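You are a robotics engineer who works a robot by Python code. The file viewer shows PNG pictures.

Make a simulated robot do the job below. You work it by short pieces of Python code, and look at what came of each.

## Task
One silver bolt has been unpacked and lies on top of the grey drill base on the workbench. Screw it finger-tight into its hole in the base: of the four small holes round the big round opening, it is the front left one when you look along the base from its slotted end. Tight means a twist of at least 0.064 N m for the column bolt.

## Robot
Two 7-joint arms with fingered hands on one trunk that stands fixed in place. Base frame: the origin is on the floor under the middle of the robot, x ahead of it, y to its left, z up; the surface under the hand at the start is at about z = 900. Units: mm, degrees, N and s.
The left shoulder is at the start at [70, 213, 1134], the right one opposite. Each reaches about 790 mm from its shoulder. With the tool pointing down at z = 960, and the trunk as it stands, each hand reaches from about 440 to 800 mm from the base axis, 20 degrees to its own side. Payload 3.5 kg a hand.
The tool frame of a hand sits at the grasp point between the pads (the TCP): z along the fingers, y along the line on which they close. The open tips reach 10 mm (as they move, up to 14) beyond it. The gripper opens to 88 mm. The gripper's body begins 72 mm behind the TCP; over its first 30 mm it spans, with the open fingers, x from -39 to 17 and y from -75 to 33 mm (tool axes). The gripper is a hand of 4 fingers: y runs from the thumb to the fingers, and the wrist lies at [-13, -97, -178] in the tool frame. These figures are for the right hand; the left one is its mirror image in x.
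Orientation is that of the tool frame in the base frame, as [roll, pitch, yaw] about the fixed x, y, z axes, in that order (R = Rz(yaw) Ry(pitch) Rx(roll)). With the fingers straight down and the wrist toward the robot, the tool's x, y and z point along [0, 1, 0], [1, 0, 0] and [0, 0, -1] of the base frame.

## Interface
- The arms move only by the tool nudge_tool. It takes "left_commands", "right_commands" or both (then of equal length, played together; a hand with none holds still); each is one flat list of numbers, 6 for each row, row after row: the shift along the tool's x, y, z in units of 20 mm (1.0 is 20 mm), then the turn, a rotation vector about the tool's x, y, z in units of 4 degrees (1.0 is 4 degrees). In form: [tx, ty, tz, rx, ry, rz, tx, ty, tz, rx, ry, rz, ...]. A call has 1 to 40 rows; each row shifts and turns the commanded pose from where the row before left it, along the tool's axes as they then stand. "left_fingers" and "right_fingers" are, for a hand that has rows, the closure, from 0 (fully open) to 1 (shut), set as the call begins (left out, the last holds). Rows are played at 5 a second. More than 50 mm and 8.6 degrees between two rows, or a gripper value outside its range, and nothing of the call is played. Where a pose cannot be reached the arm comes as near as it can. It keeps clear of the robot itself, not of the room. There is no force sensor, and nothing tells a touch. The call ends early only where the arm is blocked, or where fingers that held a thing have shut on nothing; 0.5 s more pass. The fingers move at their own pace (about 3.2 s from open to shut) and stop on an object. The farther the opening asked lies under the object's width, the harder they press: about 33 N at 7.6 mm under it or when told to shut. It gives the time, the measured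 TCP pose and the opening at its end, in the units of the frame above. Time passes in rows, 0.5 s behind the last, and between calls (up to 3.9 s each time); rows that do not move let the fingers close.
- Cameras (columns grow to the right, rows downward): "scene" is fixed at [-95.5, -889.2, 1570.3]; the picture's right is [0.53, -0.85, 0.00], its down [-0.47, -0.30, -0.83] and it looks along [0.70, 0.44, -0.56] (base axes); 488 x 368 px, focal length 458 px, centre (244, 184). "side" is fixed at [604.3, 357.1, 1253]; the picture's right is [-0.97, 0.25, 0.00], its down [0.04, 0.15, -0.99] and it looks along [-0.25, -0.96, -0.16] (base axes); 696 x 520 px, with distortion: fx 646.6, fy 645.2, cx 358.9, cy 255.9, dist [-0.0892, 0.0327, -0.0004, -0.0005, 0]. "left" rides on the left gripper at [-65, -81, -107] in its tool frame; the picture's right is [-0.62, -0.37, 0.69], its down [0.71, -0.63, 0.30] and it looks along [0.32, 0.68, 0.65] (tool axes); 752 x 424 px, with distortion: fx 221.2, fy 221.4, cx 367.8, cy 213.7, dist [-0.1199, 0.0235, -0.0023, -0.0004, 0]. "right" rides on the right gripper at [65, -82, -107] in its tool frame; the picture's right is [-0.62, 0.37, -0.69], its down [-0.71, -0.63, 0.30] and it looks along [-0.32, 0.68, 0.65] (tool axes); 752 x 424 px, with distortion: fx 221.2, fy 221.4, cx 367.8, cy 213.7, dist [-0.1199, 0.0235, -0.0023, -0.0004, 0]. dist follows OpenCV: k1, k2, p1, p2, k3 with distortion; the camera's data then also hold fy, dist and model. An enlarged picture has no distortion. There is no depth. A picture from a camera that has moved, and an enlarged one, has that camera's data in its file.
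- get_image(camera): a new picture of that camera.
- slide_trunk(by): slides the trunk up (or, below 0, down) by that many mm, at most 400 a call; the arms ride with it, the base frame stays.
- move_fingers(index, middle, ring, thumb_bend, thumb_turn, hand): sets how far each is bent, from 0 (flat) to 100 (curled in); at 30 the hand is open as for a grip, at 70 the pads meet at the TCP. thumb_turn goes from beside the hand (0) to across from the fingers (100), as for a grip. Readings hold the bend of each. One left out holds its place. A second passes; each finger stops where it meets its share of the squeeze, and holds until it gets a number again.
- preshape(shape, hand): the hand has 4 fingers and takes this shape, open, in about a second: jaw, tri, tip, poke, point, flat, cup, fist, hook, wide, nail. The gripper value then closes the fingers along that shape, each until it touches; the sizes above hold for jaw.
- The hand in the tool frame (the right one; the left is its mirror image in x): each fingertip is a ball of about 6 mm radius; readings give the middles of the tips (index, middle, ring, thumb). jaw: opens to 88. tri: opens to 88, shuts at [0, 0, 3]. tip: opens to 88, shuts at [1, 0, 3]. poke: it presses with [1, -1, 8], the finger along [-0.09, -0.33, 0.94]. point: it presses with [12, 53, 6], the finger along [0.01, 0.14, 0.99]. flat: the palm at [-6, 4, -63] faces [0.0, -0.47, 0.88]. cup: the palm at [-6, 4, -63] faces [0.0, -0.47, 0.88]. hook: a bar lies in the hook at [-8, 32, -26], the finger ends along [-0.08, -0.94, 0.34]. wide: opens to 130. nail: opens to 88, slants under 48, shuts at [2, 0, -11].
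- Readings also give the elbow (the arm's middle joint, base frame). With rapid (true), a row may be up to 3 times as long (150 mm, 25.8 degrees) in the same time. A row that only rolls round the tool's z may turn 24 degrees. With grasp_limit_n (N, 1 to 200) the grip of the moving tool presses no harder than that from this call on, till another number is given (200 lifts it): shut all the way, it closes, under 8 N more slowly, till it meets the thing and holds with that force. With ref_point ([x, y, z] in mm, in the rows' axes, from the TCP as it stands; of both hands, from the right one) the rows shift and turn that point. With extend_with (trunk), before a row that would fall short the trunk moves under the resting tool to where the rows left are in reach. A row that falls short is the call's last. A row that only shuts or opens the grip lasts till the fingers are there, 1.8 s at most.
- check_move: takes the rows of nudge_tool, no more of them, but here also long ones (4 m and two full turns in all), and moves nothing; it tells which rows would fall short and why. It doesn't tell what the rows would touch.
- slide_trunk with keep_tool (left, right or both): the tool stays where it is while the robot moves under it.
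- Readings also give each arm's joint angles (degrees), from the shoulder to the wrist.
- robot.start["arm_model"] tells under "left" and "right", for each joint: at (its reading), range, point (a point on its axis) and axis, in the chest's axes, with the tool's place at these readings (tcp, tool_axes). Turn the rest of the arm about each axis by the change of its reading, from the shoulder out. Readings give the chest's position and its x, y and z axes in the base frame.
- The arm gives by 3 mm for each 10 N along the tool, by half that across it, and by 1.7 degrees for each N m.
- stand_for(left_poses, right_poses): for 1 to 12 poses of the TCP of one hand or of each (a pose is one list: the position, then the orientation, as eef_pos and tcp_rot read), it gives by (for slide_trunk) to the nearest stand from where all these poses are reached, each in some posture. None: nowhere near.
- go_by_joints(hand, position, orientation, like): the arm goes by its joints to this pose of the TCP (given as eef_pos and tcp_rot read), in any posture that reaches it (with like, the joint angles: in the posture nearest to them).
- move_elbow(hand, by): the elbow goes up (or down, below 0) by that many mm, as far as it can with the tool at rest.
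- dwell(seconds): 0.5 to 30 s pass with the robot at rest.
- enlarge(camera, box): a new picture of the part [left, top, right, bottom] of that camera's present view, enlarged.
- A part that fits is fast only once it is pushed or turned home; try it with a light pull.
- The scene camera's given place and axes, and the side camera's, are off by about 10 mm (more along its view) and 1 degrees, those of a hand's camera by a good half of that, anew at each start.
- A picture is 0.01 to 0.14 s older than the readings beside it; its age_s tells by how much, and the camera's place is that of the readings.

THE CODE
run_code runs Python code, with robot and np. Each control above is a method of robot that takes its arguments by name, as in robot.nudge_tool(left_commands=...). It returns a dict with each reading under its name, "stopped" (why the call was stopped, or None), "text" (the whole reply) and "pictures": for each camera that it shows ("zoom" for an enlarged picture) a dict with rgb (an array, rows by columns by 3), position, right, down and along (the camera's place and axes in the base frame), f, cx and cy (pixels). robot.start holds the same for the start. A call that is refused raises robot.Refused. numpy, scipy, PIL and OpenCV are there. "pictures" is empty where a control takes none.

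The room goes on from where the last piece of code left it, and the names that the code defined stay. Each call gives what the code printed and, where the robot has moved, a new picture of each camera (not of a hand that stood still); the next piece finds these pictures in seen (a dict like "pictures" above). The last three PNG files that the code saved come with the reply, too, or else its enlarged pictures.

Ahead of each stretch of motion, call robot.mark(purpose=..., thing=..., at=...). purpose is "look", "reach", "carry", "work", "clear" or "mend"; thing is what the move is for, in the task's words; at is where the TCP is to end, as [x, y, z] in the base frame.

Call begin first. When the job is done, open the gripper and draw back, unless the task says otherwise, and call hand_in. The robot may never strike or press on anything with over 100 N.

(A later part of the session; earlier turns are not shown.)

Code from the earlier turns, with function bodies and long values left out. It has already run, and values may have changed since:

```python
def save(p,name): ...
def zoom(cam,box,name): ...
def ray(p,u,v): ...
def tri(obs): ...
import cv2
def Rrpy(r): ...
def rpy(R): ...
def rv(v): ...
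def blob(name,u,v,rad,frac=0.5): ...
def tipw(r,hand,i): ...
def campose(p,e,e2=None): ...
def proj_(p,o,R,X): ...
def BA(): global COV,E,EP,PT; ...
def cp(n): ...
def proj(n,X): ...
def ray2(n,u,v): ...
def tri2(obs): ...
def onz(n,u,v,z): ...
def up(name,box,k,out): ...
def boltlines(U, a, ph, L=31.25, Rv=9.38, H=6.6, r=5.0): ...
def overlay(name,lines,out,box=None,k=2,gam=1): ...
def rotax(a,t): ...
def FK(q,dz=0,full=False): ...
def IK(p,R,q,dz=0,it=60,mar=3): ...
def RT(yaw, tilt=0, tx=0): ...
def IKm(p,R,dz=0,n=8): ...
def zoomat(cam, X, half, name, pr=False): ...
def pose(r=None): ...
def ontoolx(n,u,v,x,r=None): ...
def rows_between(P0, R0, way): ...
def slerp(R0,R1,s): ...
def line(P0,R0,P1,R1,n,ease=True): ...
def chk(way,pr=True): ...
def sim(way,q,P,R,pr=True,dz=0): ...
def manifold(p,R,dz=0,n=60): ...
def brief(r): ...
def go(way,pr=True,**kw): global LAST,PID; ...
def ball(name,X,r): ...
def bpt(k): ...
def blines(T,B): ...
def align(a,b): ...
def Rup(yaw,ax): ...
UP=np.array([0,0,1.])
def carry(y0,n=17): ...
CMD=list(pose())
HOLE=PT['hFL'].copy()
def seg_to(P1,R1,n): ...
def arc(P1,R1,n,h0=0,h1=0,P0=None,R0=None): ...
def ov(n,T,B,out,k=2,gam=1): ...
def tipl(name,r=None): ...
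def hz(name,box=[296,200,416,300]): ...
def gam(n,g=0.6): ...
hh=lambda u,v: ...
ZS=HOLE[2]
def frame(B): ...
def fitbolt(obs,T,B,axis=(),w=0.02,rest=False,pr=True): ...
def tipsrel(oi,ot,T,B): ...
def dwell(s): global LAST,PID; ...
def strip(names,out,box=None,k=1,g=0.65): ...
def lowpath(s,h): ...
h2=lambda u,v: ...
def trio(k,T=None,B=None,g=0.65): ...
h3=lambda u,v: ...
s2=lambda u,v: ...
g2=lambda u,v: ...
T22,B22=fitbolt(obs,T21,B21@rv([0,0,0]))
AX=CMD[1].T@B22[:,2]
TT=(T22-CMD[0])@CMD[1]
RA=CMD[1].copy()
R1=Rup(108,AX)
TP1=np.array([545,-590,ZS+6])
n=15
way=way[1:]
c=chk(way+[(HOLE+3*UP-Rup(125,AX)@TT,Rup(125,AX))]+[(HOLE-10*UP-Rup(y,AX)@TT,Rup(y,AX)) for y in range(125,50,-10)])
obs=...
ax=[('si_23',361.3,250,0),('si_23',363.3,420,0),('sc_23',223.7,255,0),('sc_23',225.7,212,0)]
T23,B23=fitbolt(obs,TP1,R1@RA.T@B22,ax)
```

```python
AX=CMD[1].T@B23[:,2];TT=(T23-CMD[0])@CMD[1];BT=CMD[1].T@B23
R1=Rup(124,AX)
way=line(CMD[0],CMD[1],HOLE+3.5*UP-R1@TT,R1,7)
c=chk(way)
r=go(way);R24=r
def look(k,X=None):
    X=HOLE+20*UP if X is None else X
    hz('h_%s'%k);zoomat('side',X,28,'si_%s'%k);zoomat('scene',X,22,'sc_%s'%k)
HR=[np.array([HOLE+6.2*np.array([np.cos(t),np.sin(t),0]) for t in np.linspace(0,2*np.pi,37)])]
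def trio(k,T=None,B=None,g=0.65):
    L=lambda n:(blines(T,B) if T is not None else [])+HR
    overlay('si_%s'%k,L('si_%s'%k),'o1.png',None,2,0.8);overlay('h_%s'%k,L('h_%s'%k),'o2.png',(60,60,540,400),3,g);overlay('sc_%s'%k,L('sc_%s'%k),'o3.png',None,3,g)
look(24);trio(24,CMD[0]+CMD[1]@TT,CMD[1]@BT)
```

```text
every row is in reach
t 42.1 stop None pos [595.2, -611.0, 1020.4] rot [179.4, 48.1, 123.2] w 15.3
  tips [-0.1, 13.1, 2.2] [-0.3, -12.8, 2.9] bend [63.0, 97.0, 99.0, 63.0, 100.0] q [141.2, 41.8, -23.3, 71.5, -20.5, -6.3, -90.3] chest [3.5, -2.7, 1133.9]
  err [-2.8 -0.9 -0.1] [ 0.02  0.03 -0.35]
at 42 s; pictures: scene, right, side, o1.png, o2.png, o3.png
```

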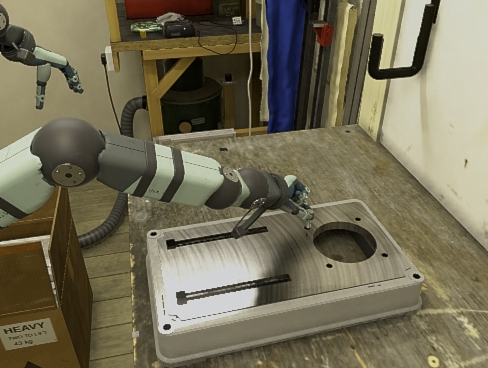

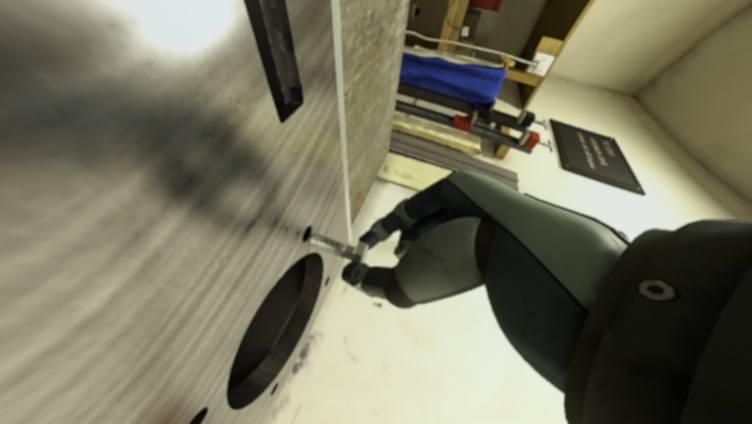

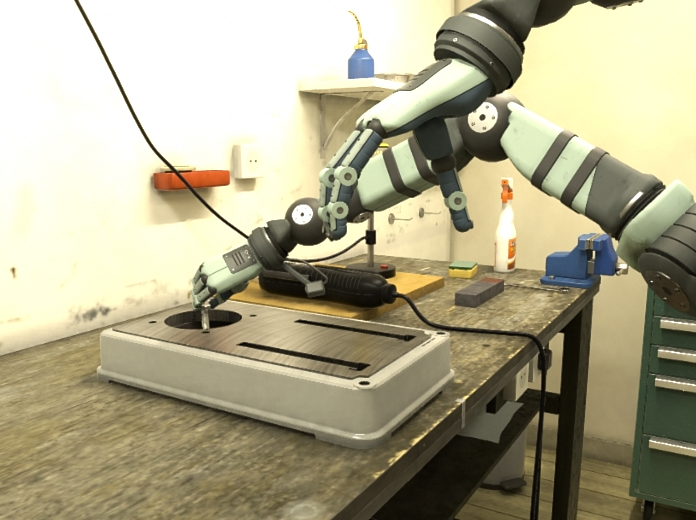

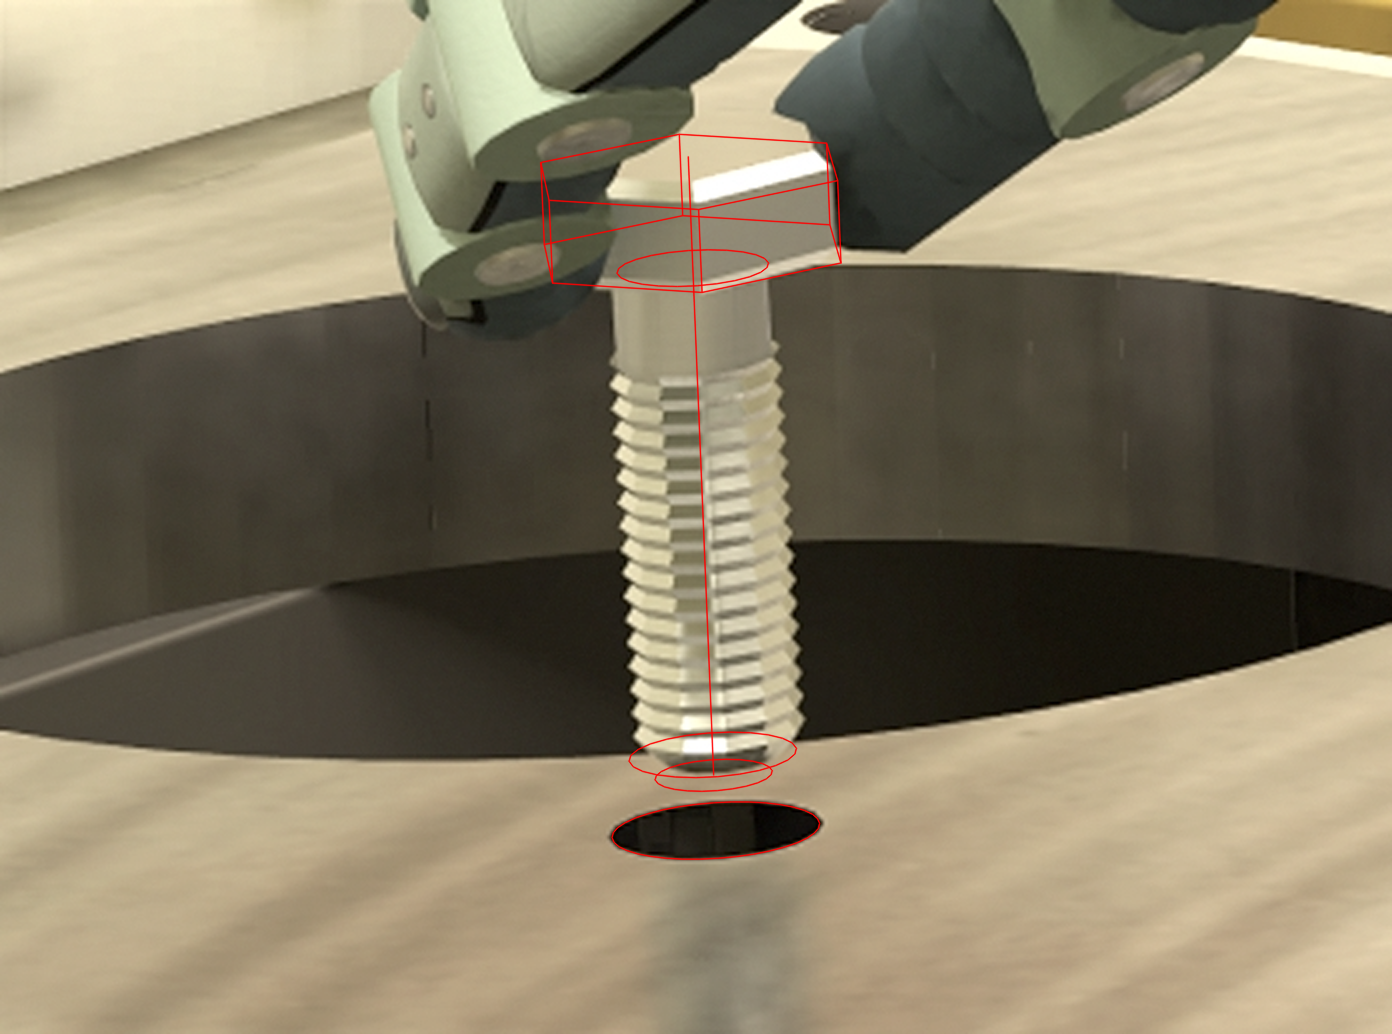

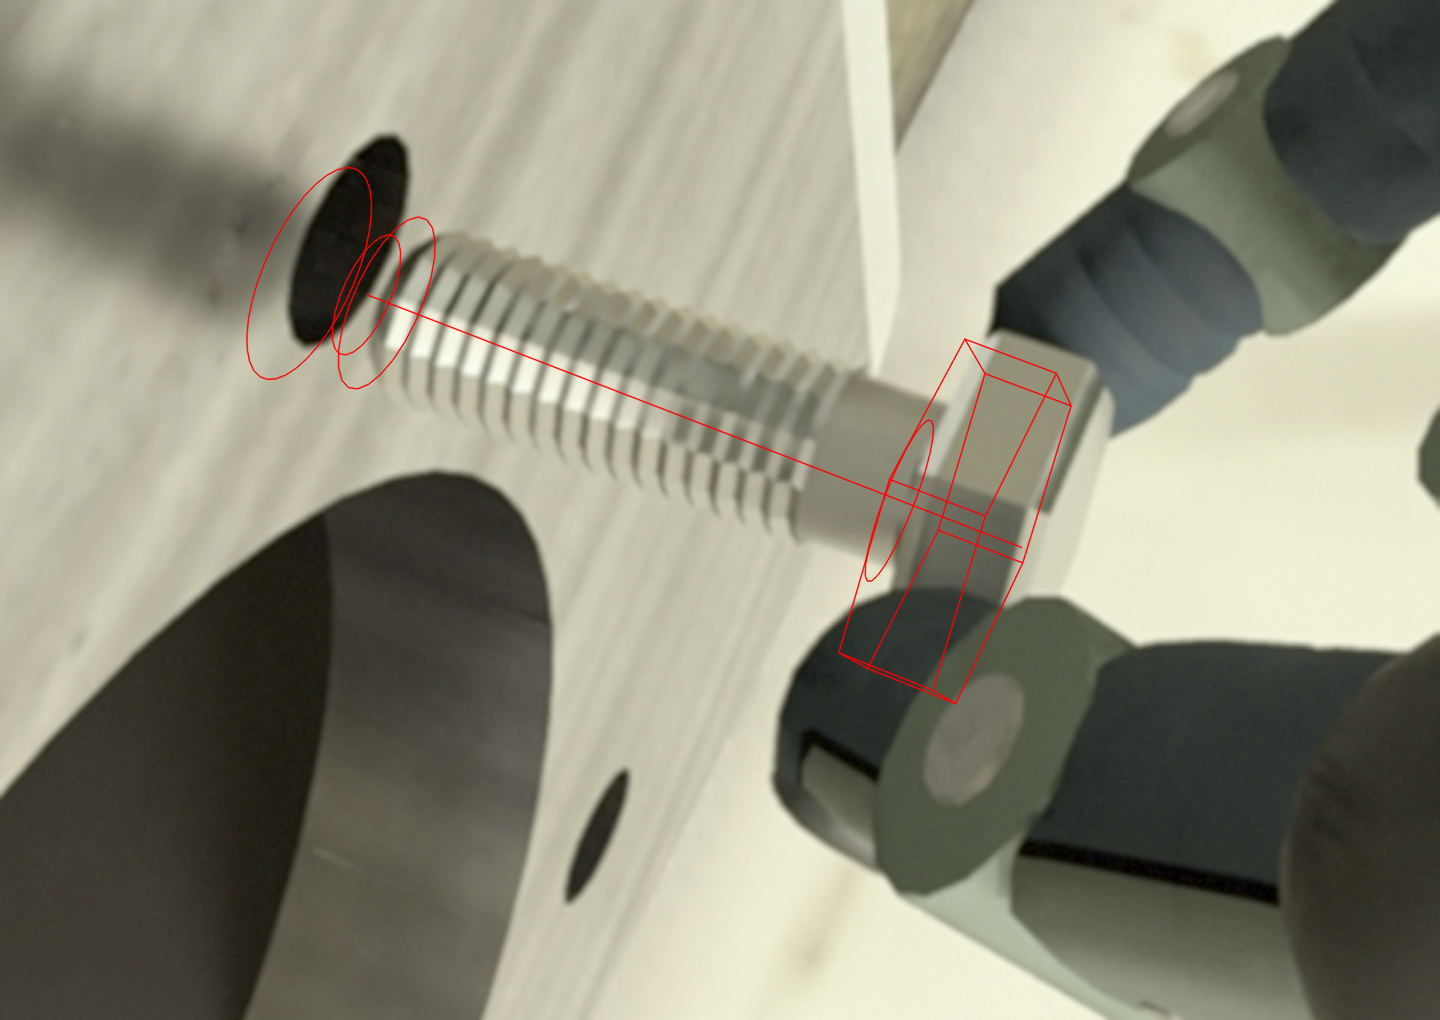

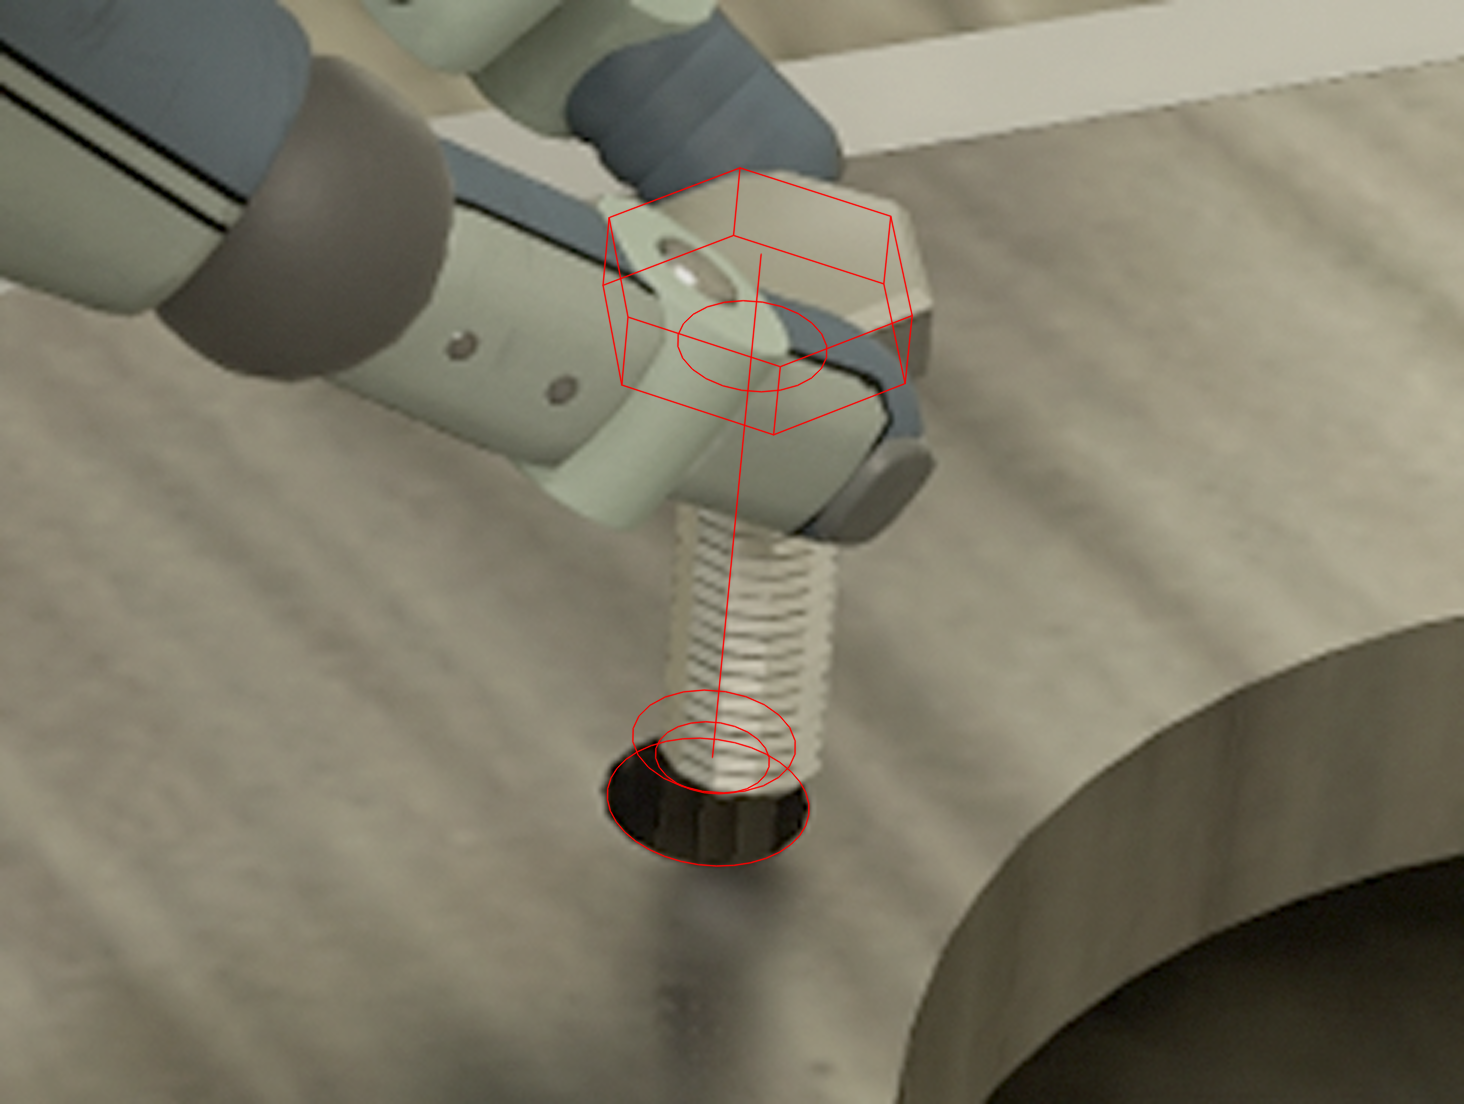

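```python
obs=[('si_24','tip',359,378.5),('si_24',(0,0),418,122),('si_24',(0,1),416,82),('si_24',(-1,0),348.5,142),('si_24',(-1,1),347,101.5),
('h_24',(0,0))+h3(934,475),('h_24',(0,1))+h3(1028,508),('h_24',(-1,0))+h3(1003,331),('h_24',(-1,1))+h3(1094,361),('h_24','tip')+h3(398,307),('sc_24',(2,1),311,104),('h_24',HOLE)+h3(349,241),('sc_24','tip',246,253)]
ax=[('si_24',348,190,0),('si_24',358.5,360,0),('sc_24',247.7,238,0),('sc_24',252.3,180,0)]
T24,B24=fitbolt(obs,CMD[0]+CMD[1]@TT,CMD[1]@BT,ax)
print(T24-HOLE,B24[:,2])
```

```text
fit res [ 0.06 -0.02  0.02  0.23 -0.02  0.13  0.06 -0.16 -0.06 -0.23 -0.05 -0.09  0.09 -0.04 -0.09  0.06 -0.02  0.14  0.11 -0.17 -0.03 -0.23 -0.18  0.23
  0.07  0.29  0.02 -0.02  0.    0.02] cam [-1.82  1.52 -0.33]
tip [ 595.54 -614.22  981.91] elev 88.4 az 50.1 phase -77.8 head [ 596.18 -613.46 1017.3 ]
[-0.37433307 -1.93172293  4.11140222] [0.01802182 0.02157872 0.99960471]
at 42 s; pictures: none, as the robot has not moved
```

```python
AX=0.3*AX+0.7*CMD[1].T@B24[:,2];AX/=np.linalg.norm(AX);TT=(T24-CMD[0])@CMD[1];BT=CMD[1].T@B24
R1=Rup(124,AX)
way=[(HOLE+h*UP-R1@TT,R1) for h in(2.8,1.2,-0.2,-1.3)]
r=go(way);R25=r
look(25);trio(25,CMD[0]+CMD[1]@TT,CMD[1]@BT)
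```

```text
t 43.2 stop None pos [595.9, -608.1, 1015.3] rot [178.0, 48.1, 122.2] w 15.3
  tips [-0.1, 13.1, 2.2] [-0.3, -12.8, 2.9] bend [63.0, 97.0, 99.0, 63.0, 100.0] q [140.9, 42.5, -23.1, 72.2, -21.2, -5.0, -90.5] chest [3.4, -2.5, 1133.9]
  err [-1.9  0.7  0.1] [-0.33 -0.03 -0.32]
at 43 s; pictures: scene, right, side, o1.png, o2.png, o3.png
```

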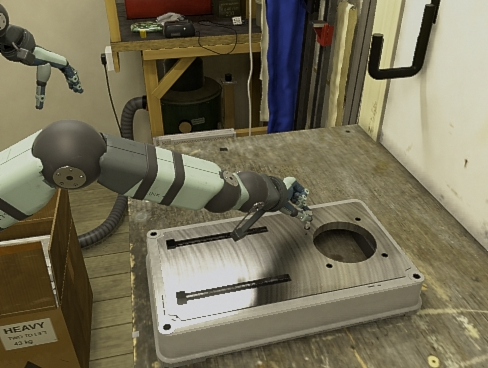

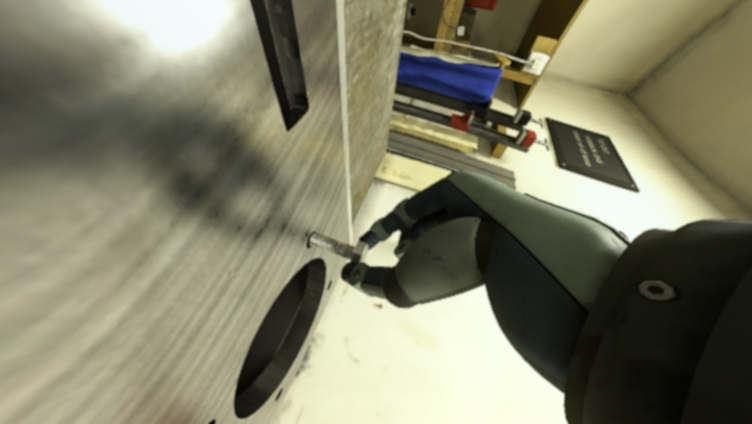

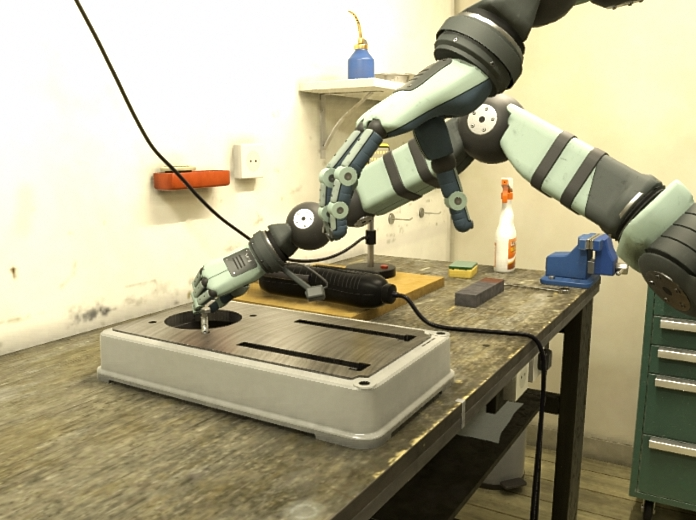

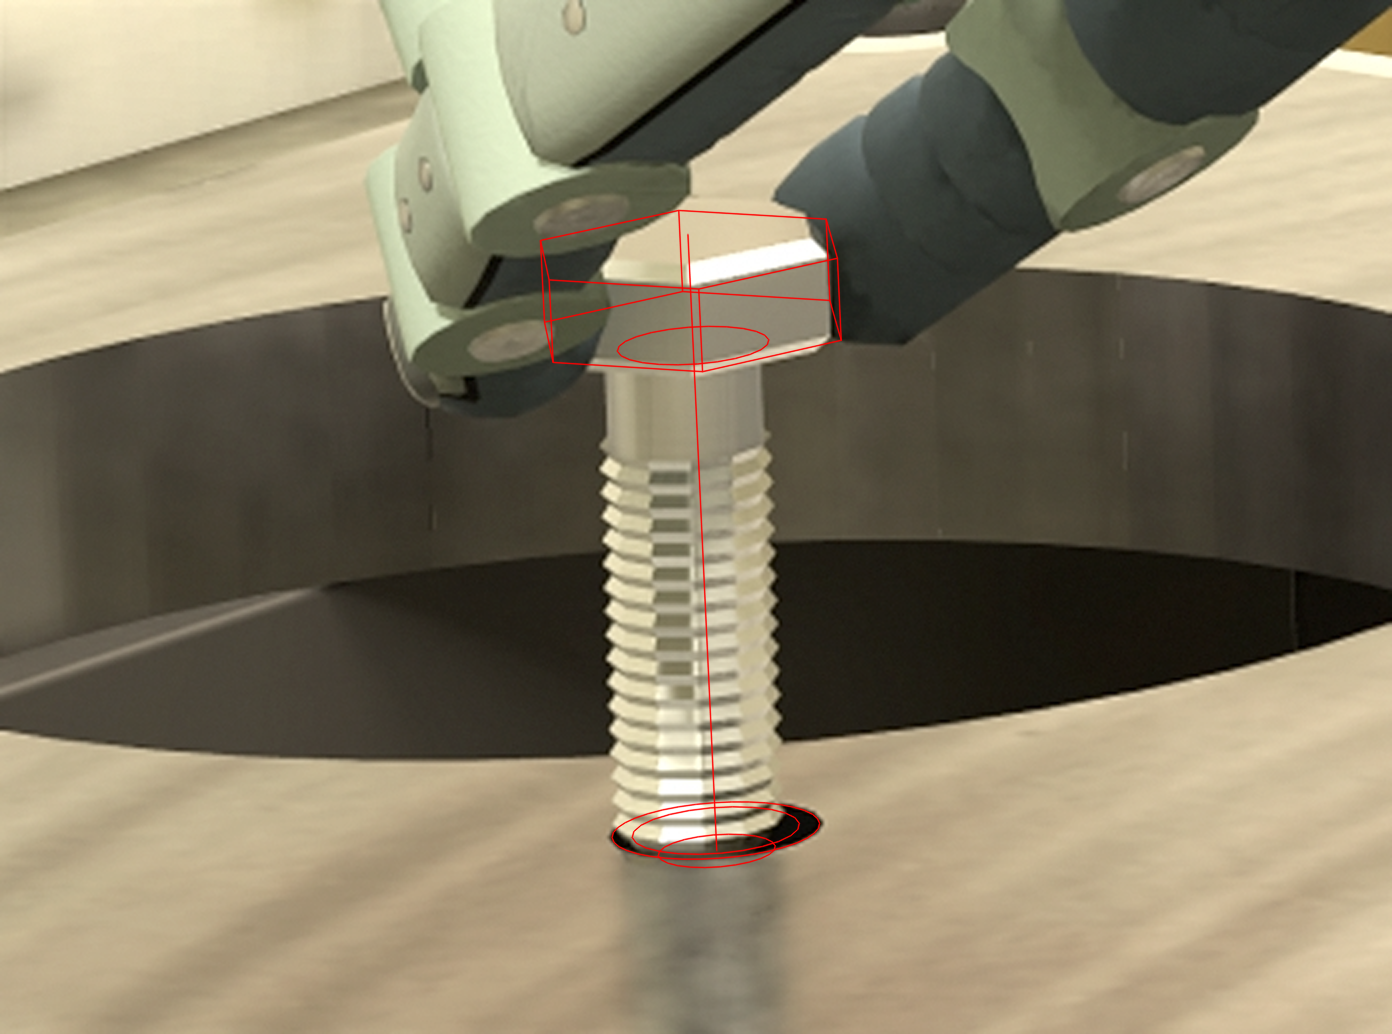

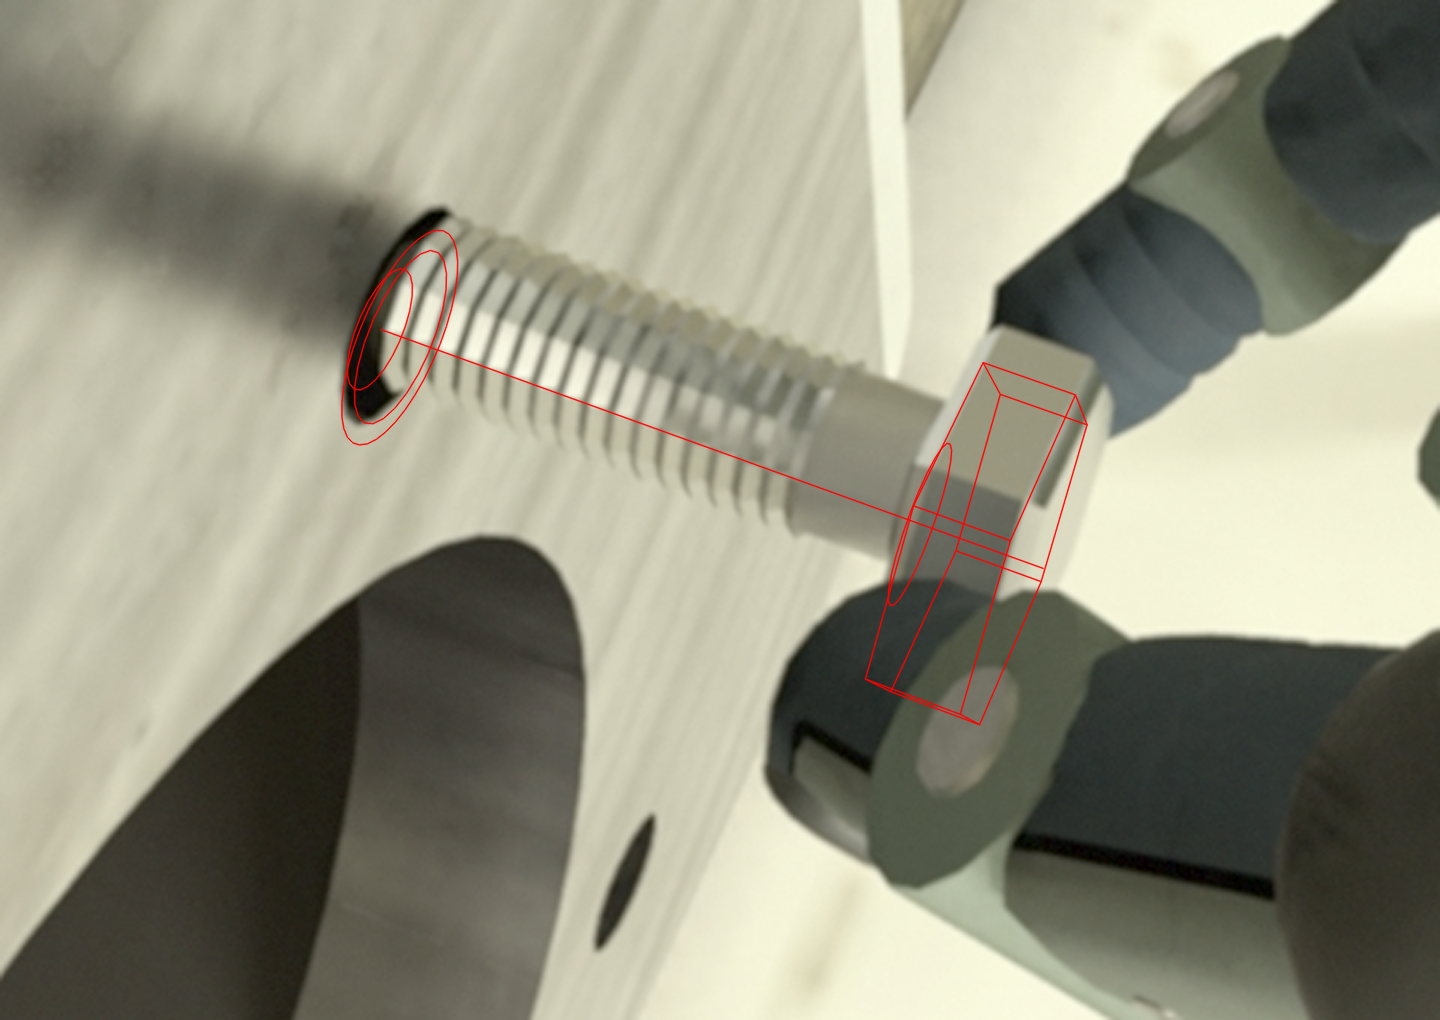

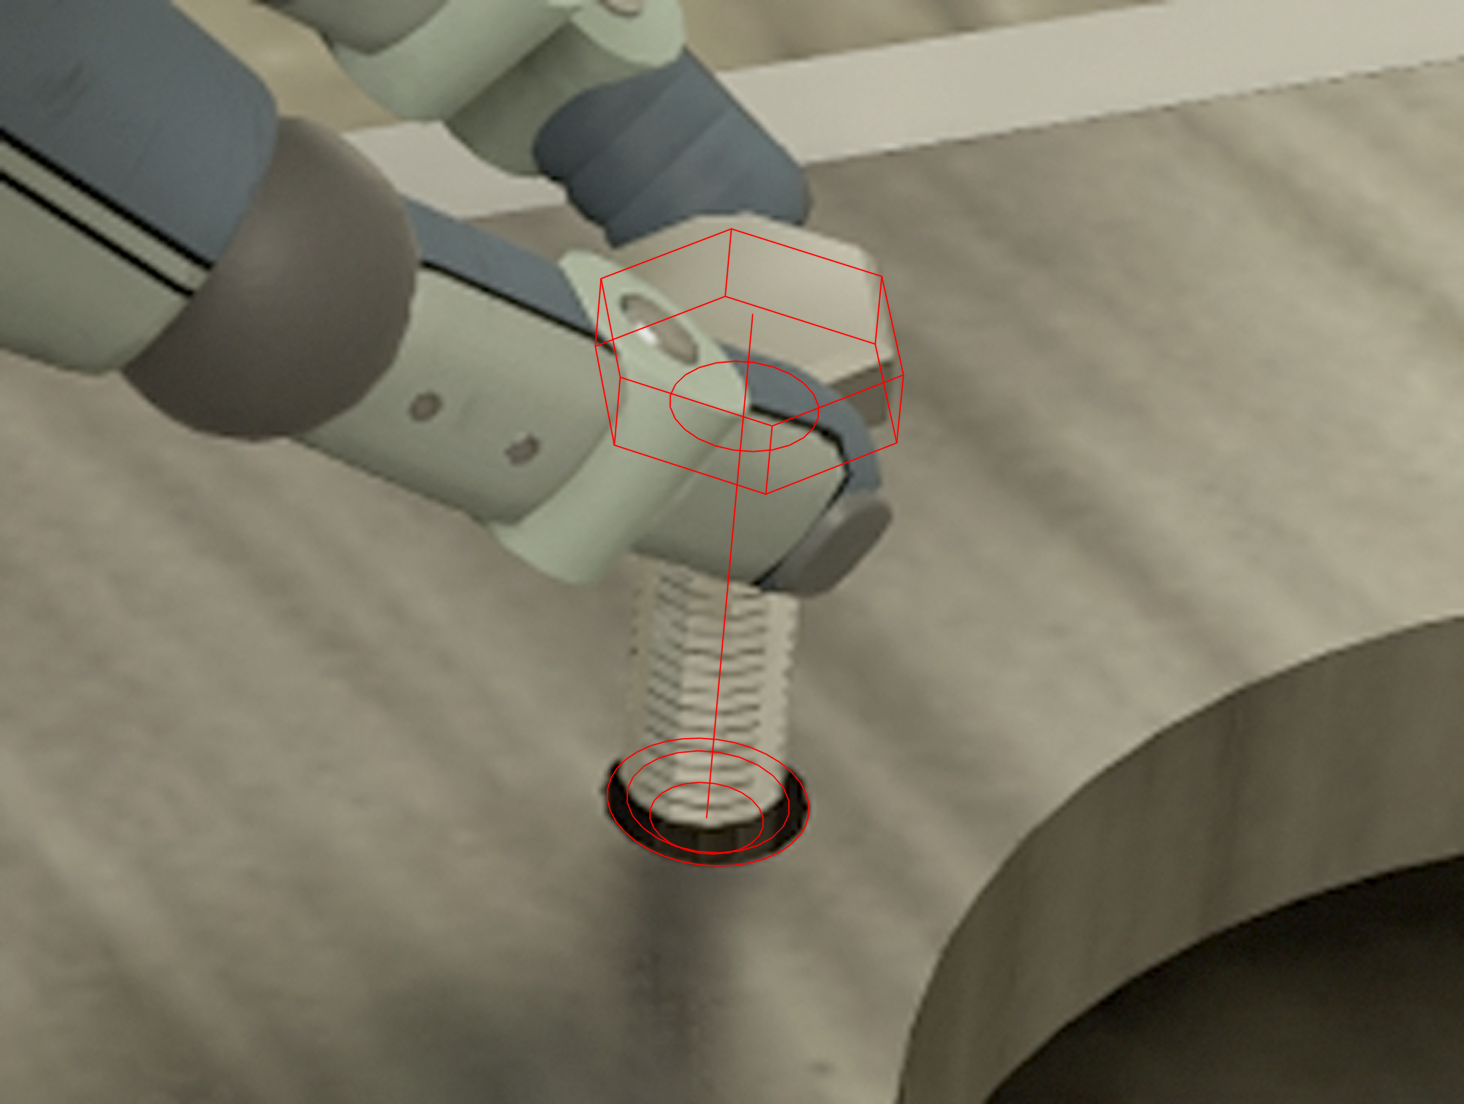

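```python
obs=[('si_25','tip',349.5,421),('si_25',(0,0),415,168.5),('si_25',(0,1),414,128),('si_25',(-1,0),346,185.5),('si_25',(-1,1),345,144),
('h_25',(0,0))+h3(929,466),('h_25',(0,1))+h3(1021,499),('h_25',(-1,0))+h3(1001,324),('h_25',(-1,1))+h3(1091,356),('h_25','tip')+h3(403,293),('sc_25',(2,1),297.5,119),('h_25',HOLE)+h3(402,316),('sc_25','tip',233.5,264)]
ax=[('si_25',342.7,230,0),('si_25',348.7,400,0),('sc_25',235,250,0),('sc_25',239,202,0)]
T25,B25=fitbolt(obs,CMD[0]+CMD[1]@TT,CMD[1]@BT,ax)
print(T25-HOLE,B25[:,2])
d=(HOLE-T25)*[0.8,0.8,0]
r=go([(CMD[0]+d,CMD[1]),(CMD[0]+d-0.7*UP,CMD[1]),(CMD[0]+d-1.7*UP,CMD[1]),(CMD[0]+d-2.5*UP,CMD[1])]);R26=r
look(26);trio(26,T25+d-2.5*UP,B25)
```

```text
fit res [-0.06  0.3   0.05  0.05  0.02 -0.02  0.02 -0.19 -0.02 -0.18 -0.01 -0.07  0.2   0.   -0.1   0.01 -0.    0.01 -0.02  0.02 -0.03 -0.11 -0.06  0.11
  0.07  0.23  0.03 -0.07  0.01 -0.04] cam [ 0.11  1.02 -0.32]
tip [ 597.03 -611.37  977.1 ] elev 89.2 az 130.0 phase -157.4 head [ 596.71 -610.98 1012.5 ]
[ 1.12184412  0.92188124 -0.69942371] [-0.00914267  0.0108976   0.99989882]
t 44.2 stop None pos [595.2, -609.5, 1012.6] rot [178.0, 48.1, 122.2] w 15.3
  tips [-0.1, 13.1, 2.2] [-0.3, -12.8, 2.9] bend [63.0, 97.0, 99.0, 63.0, 100.0] q [140.7, 42.7, -23.0, 72.3, -21.3, -4.7, -90.6] chest [3.4, -2.6, 1133.9]
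  err [-1.7  0.  -0.1] [-0.33 -0.03 -0.32]
at 44 s; pictures: scene, side, o1.png, o2.png, o3.png
```

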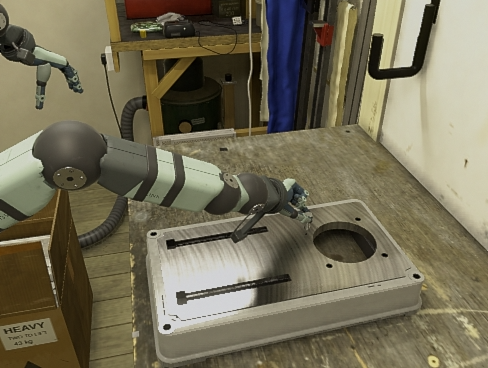

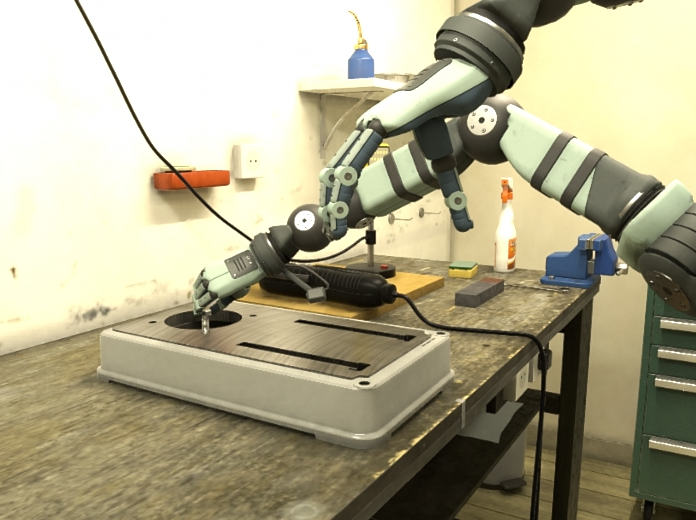

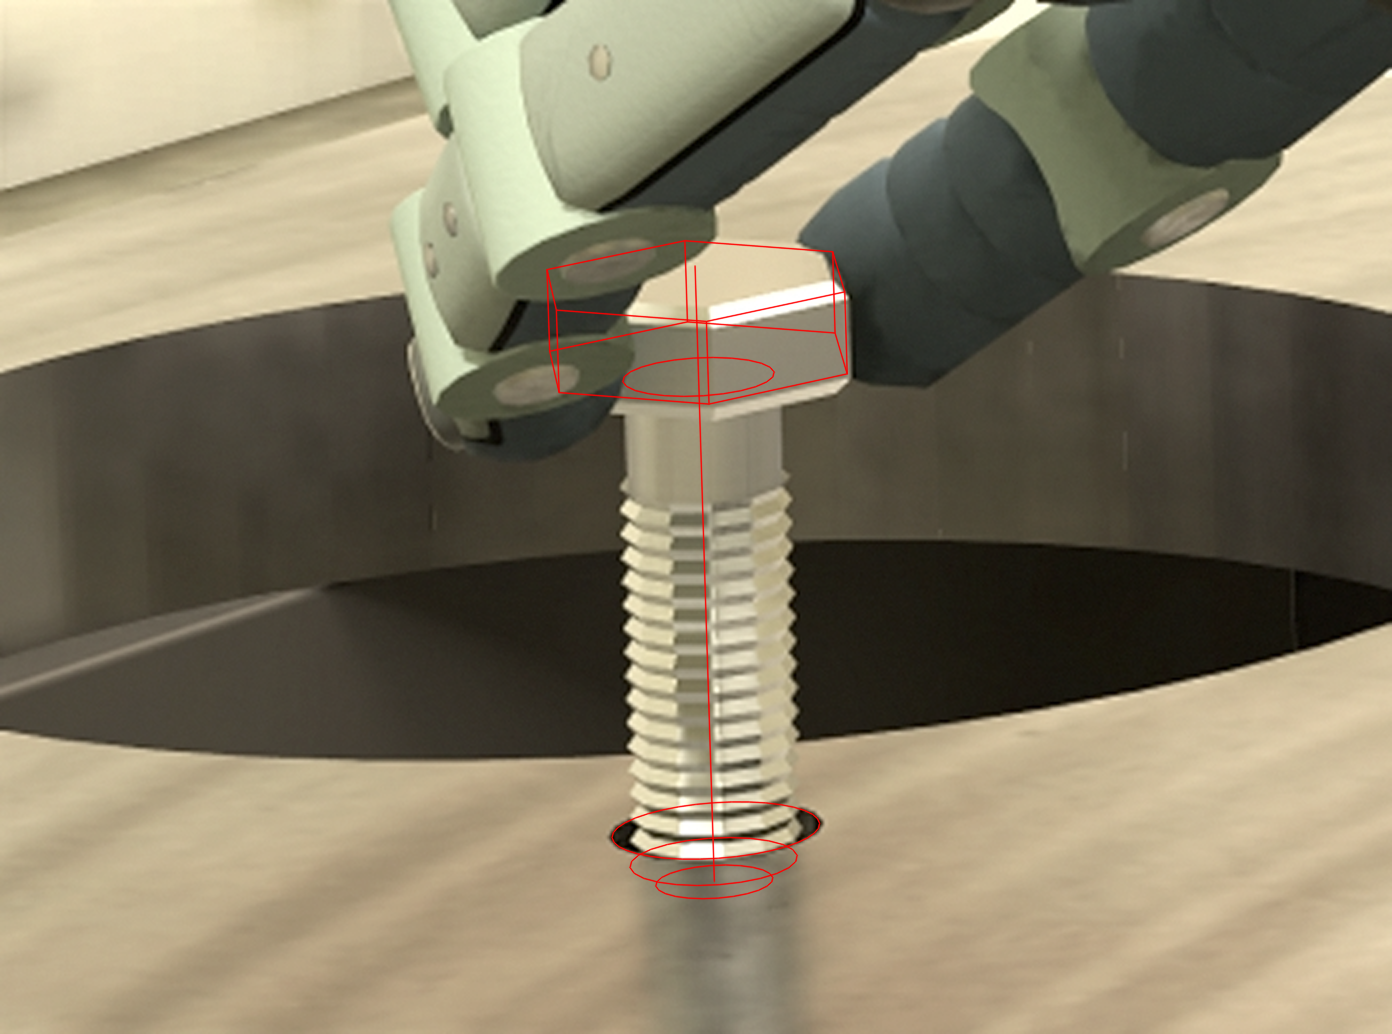

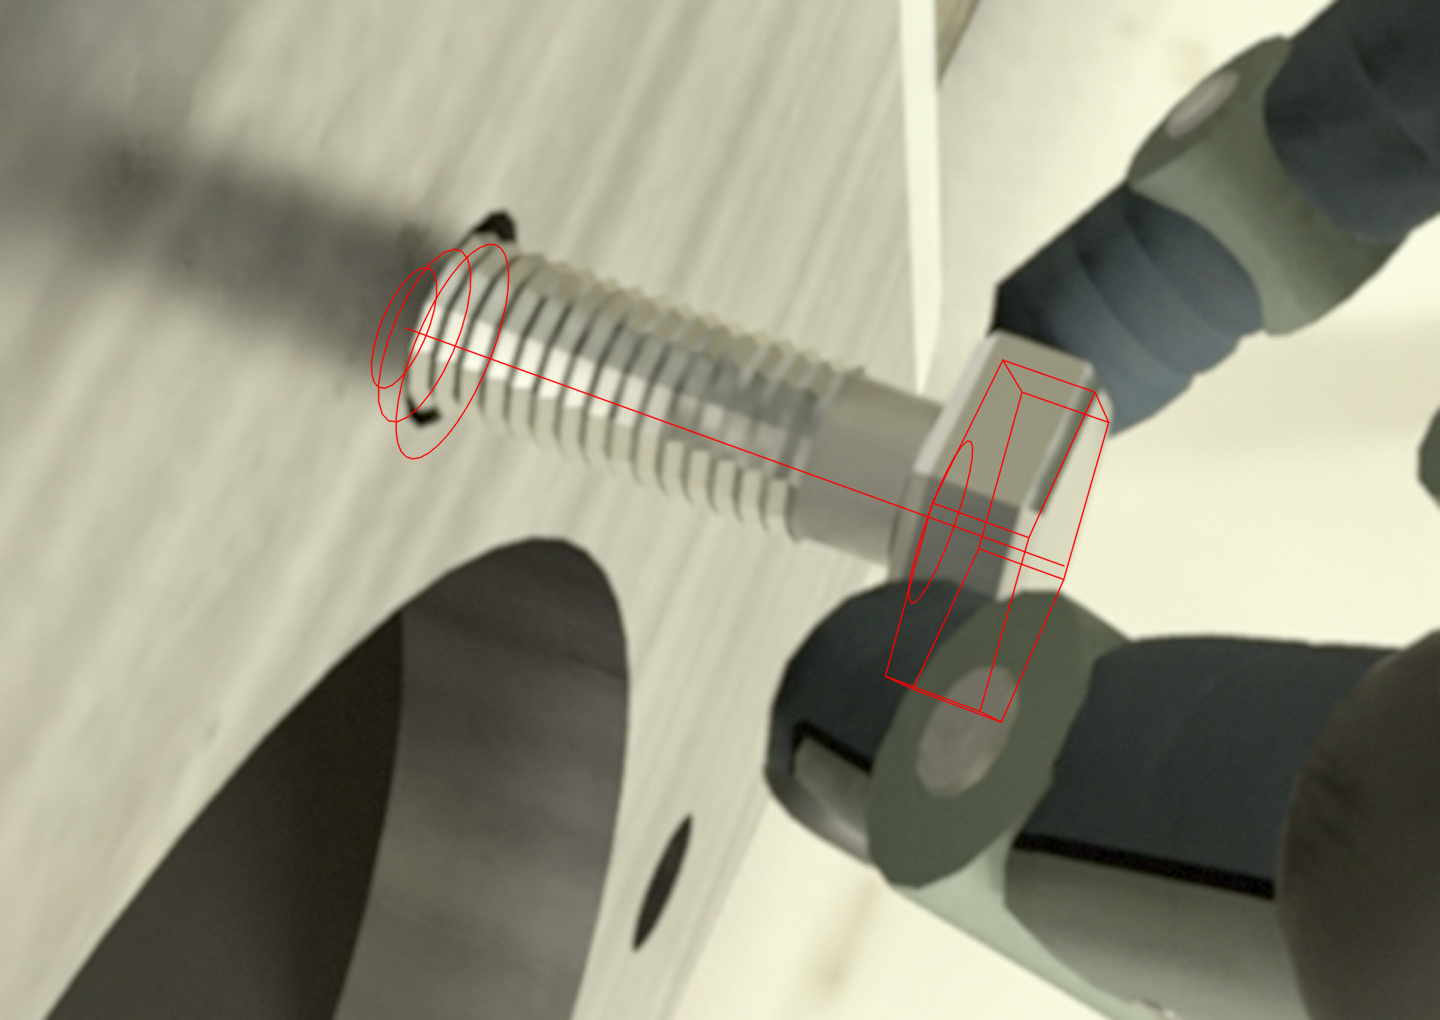

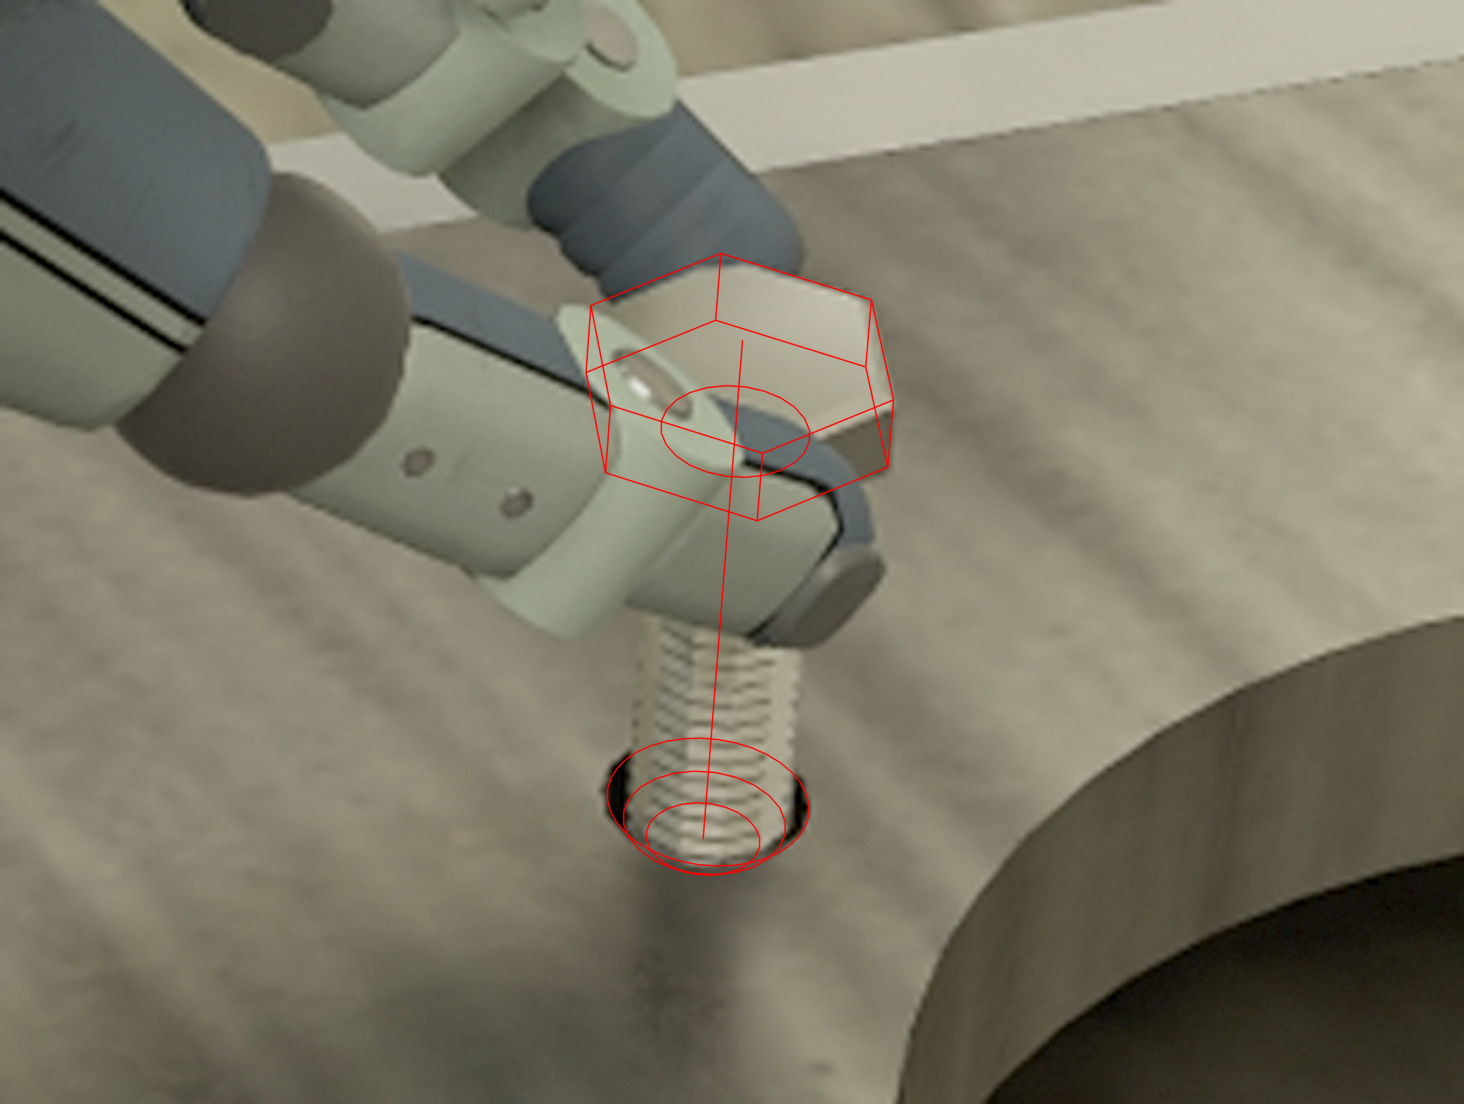

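```python
def gray(n): return cv2.cvtColor(gam(n,0.65),cv2.COLOR_RGB2GRAY).astype(np.float32)
def track(n0,n1,box,m=25):
    a,b=gray(n0),gray(n1);x0,y0,x1,y1=box
    f=lambda g:cv2.GaussianBlur(np.hypot(cv2.Sobel(g,cv2.CV_32F,1,0),cv2.Sobel(g,cv2.CV_32F,0,1))**0.5,(0,0),0.8)
    res=cv2.matchTemplate(f(b)[y0-m:y1+m,x0-m:x1+m],f(a)[y0:y1,x0:x1],cv2.TM_CCOEFF_NORMED)
    _,v,_,l=cv2.minMaxLoc(res);return l[0]-m,l[1]-m,round(v,2)
depth=3.8;k=27;names=['h_26']
for step in(2.5,2.5,2.5):
    r=go([(CMD[0]-step/2*UP,CMD[1]),(CMD[0]-step*UP,CMD[1])],pr=False);depth+=step
    n='h_%d'%k;hz(n);names.append(n);k+=1
    t=track('h_26',n,(325,175,410,245));print(depth,r['right_eef_pos'],t,r['stopped'])
    if t[0]>=3 or t[2]<0.5 or r['stopped']: break
look(k);trio(k,HOLE-depth*UP,B25);print(k)
strip(names,'o2.png',(170,110,470,330),1.6)
```

```text
6.3 [595.4, -608.9, 1010.6] (2, 0, 0.92) None
8.8 [595.1, -609.0, 1008.9] (12, 4, 0.85) None
29
at 46 s; pictures: scene, right, side, o1.png, o3.png, o2.png
```

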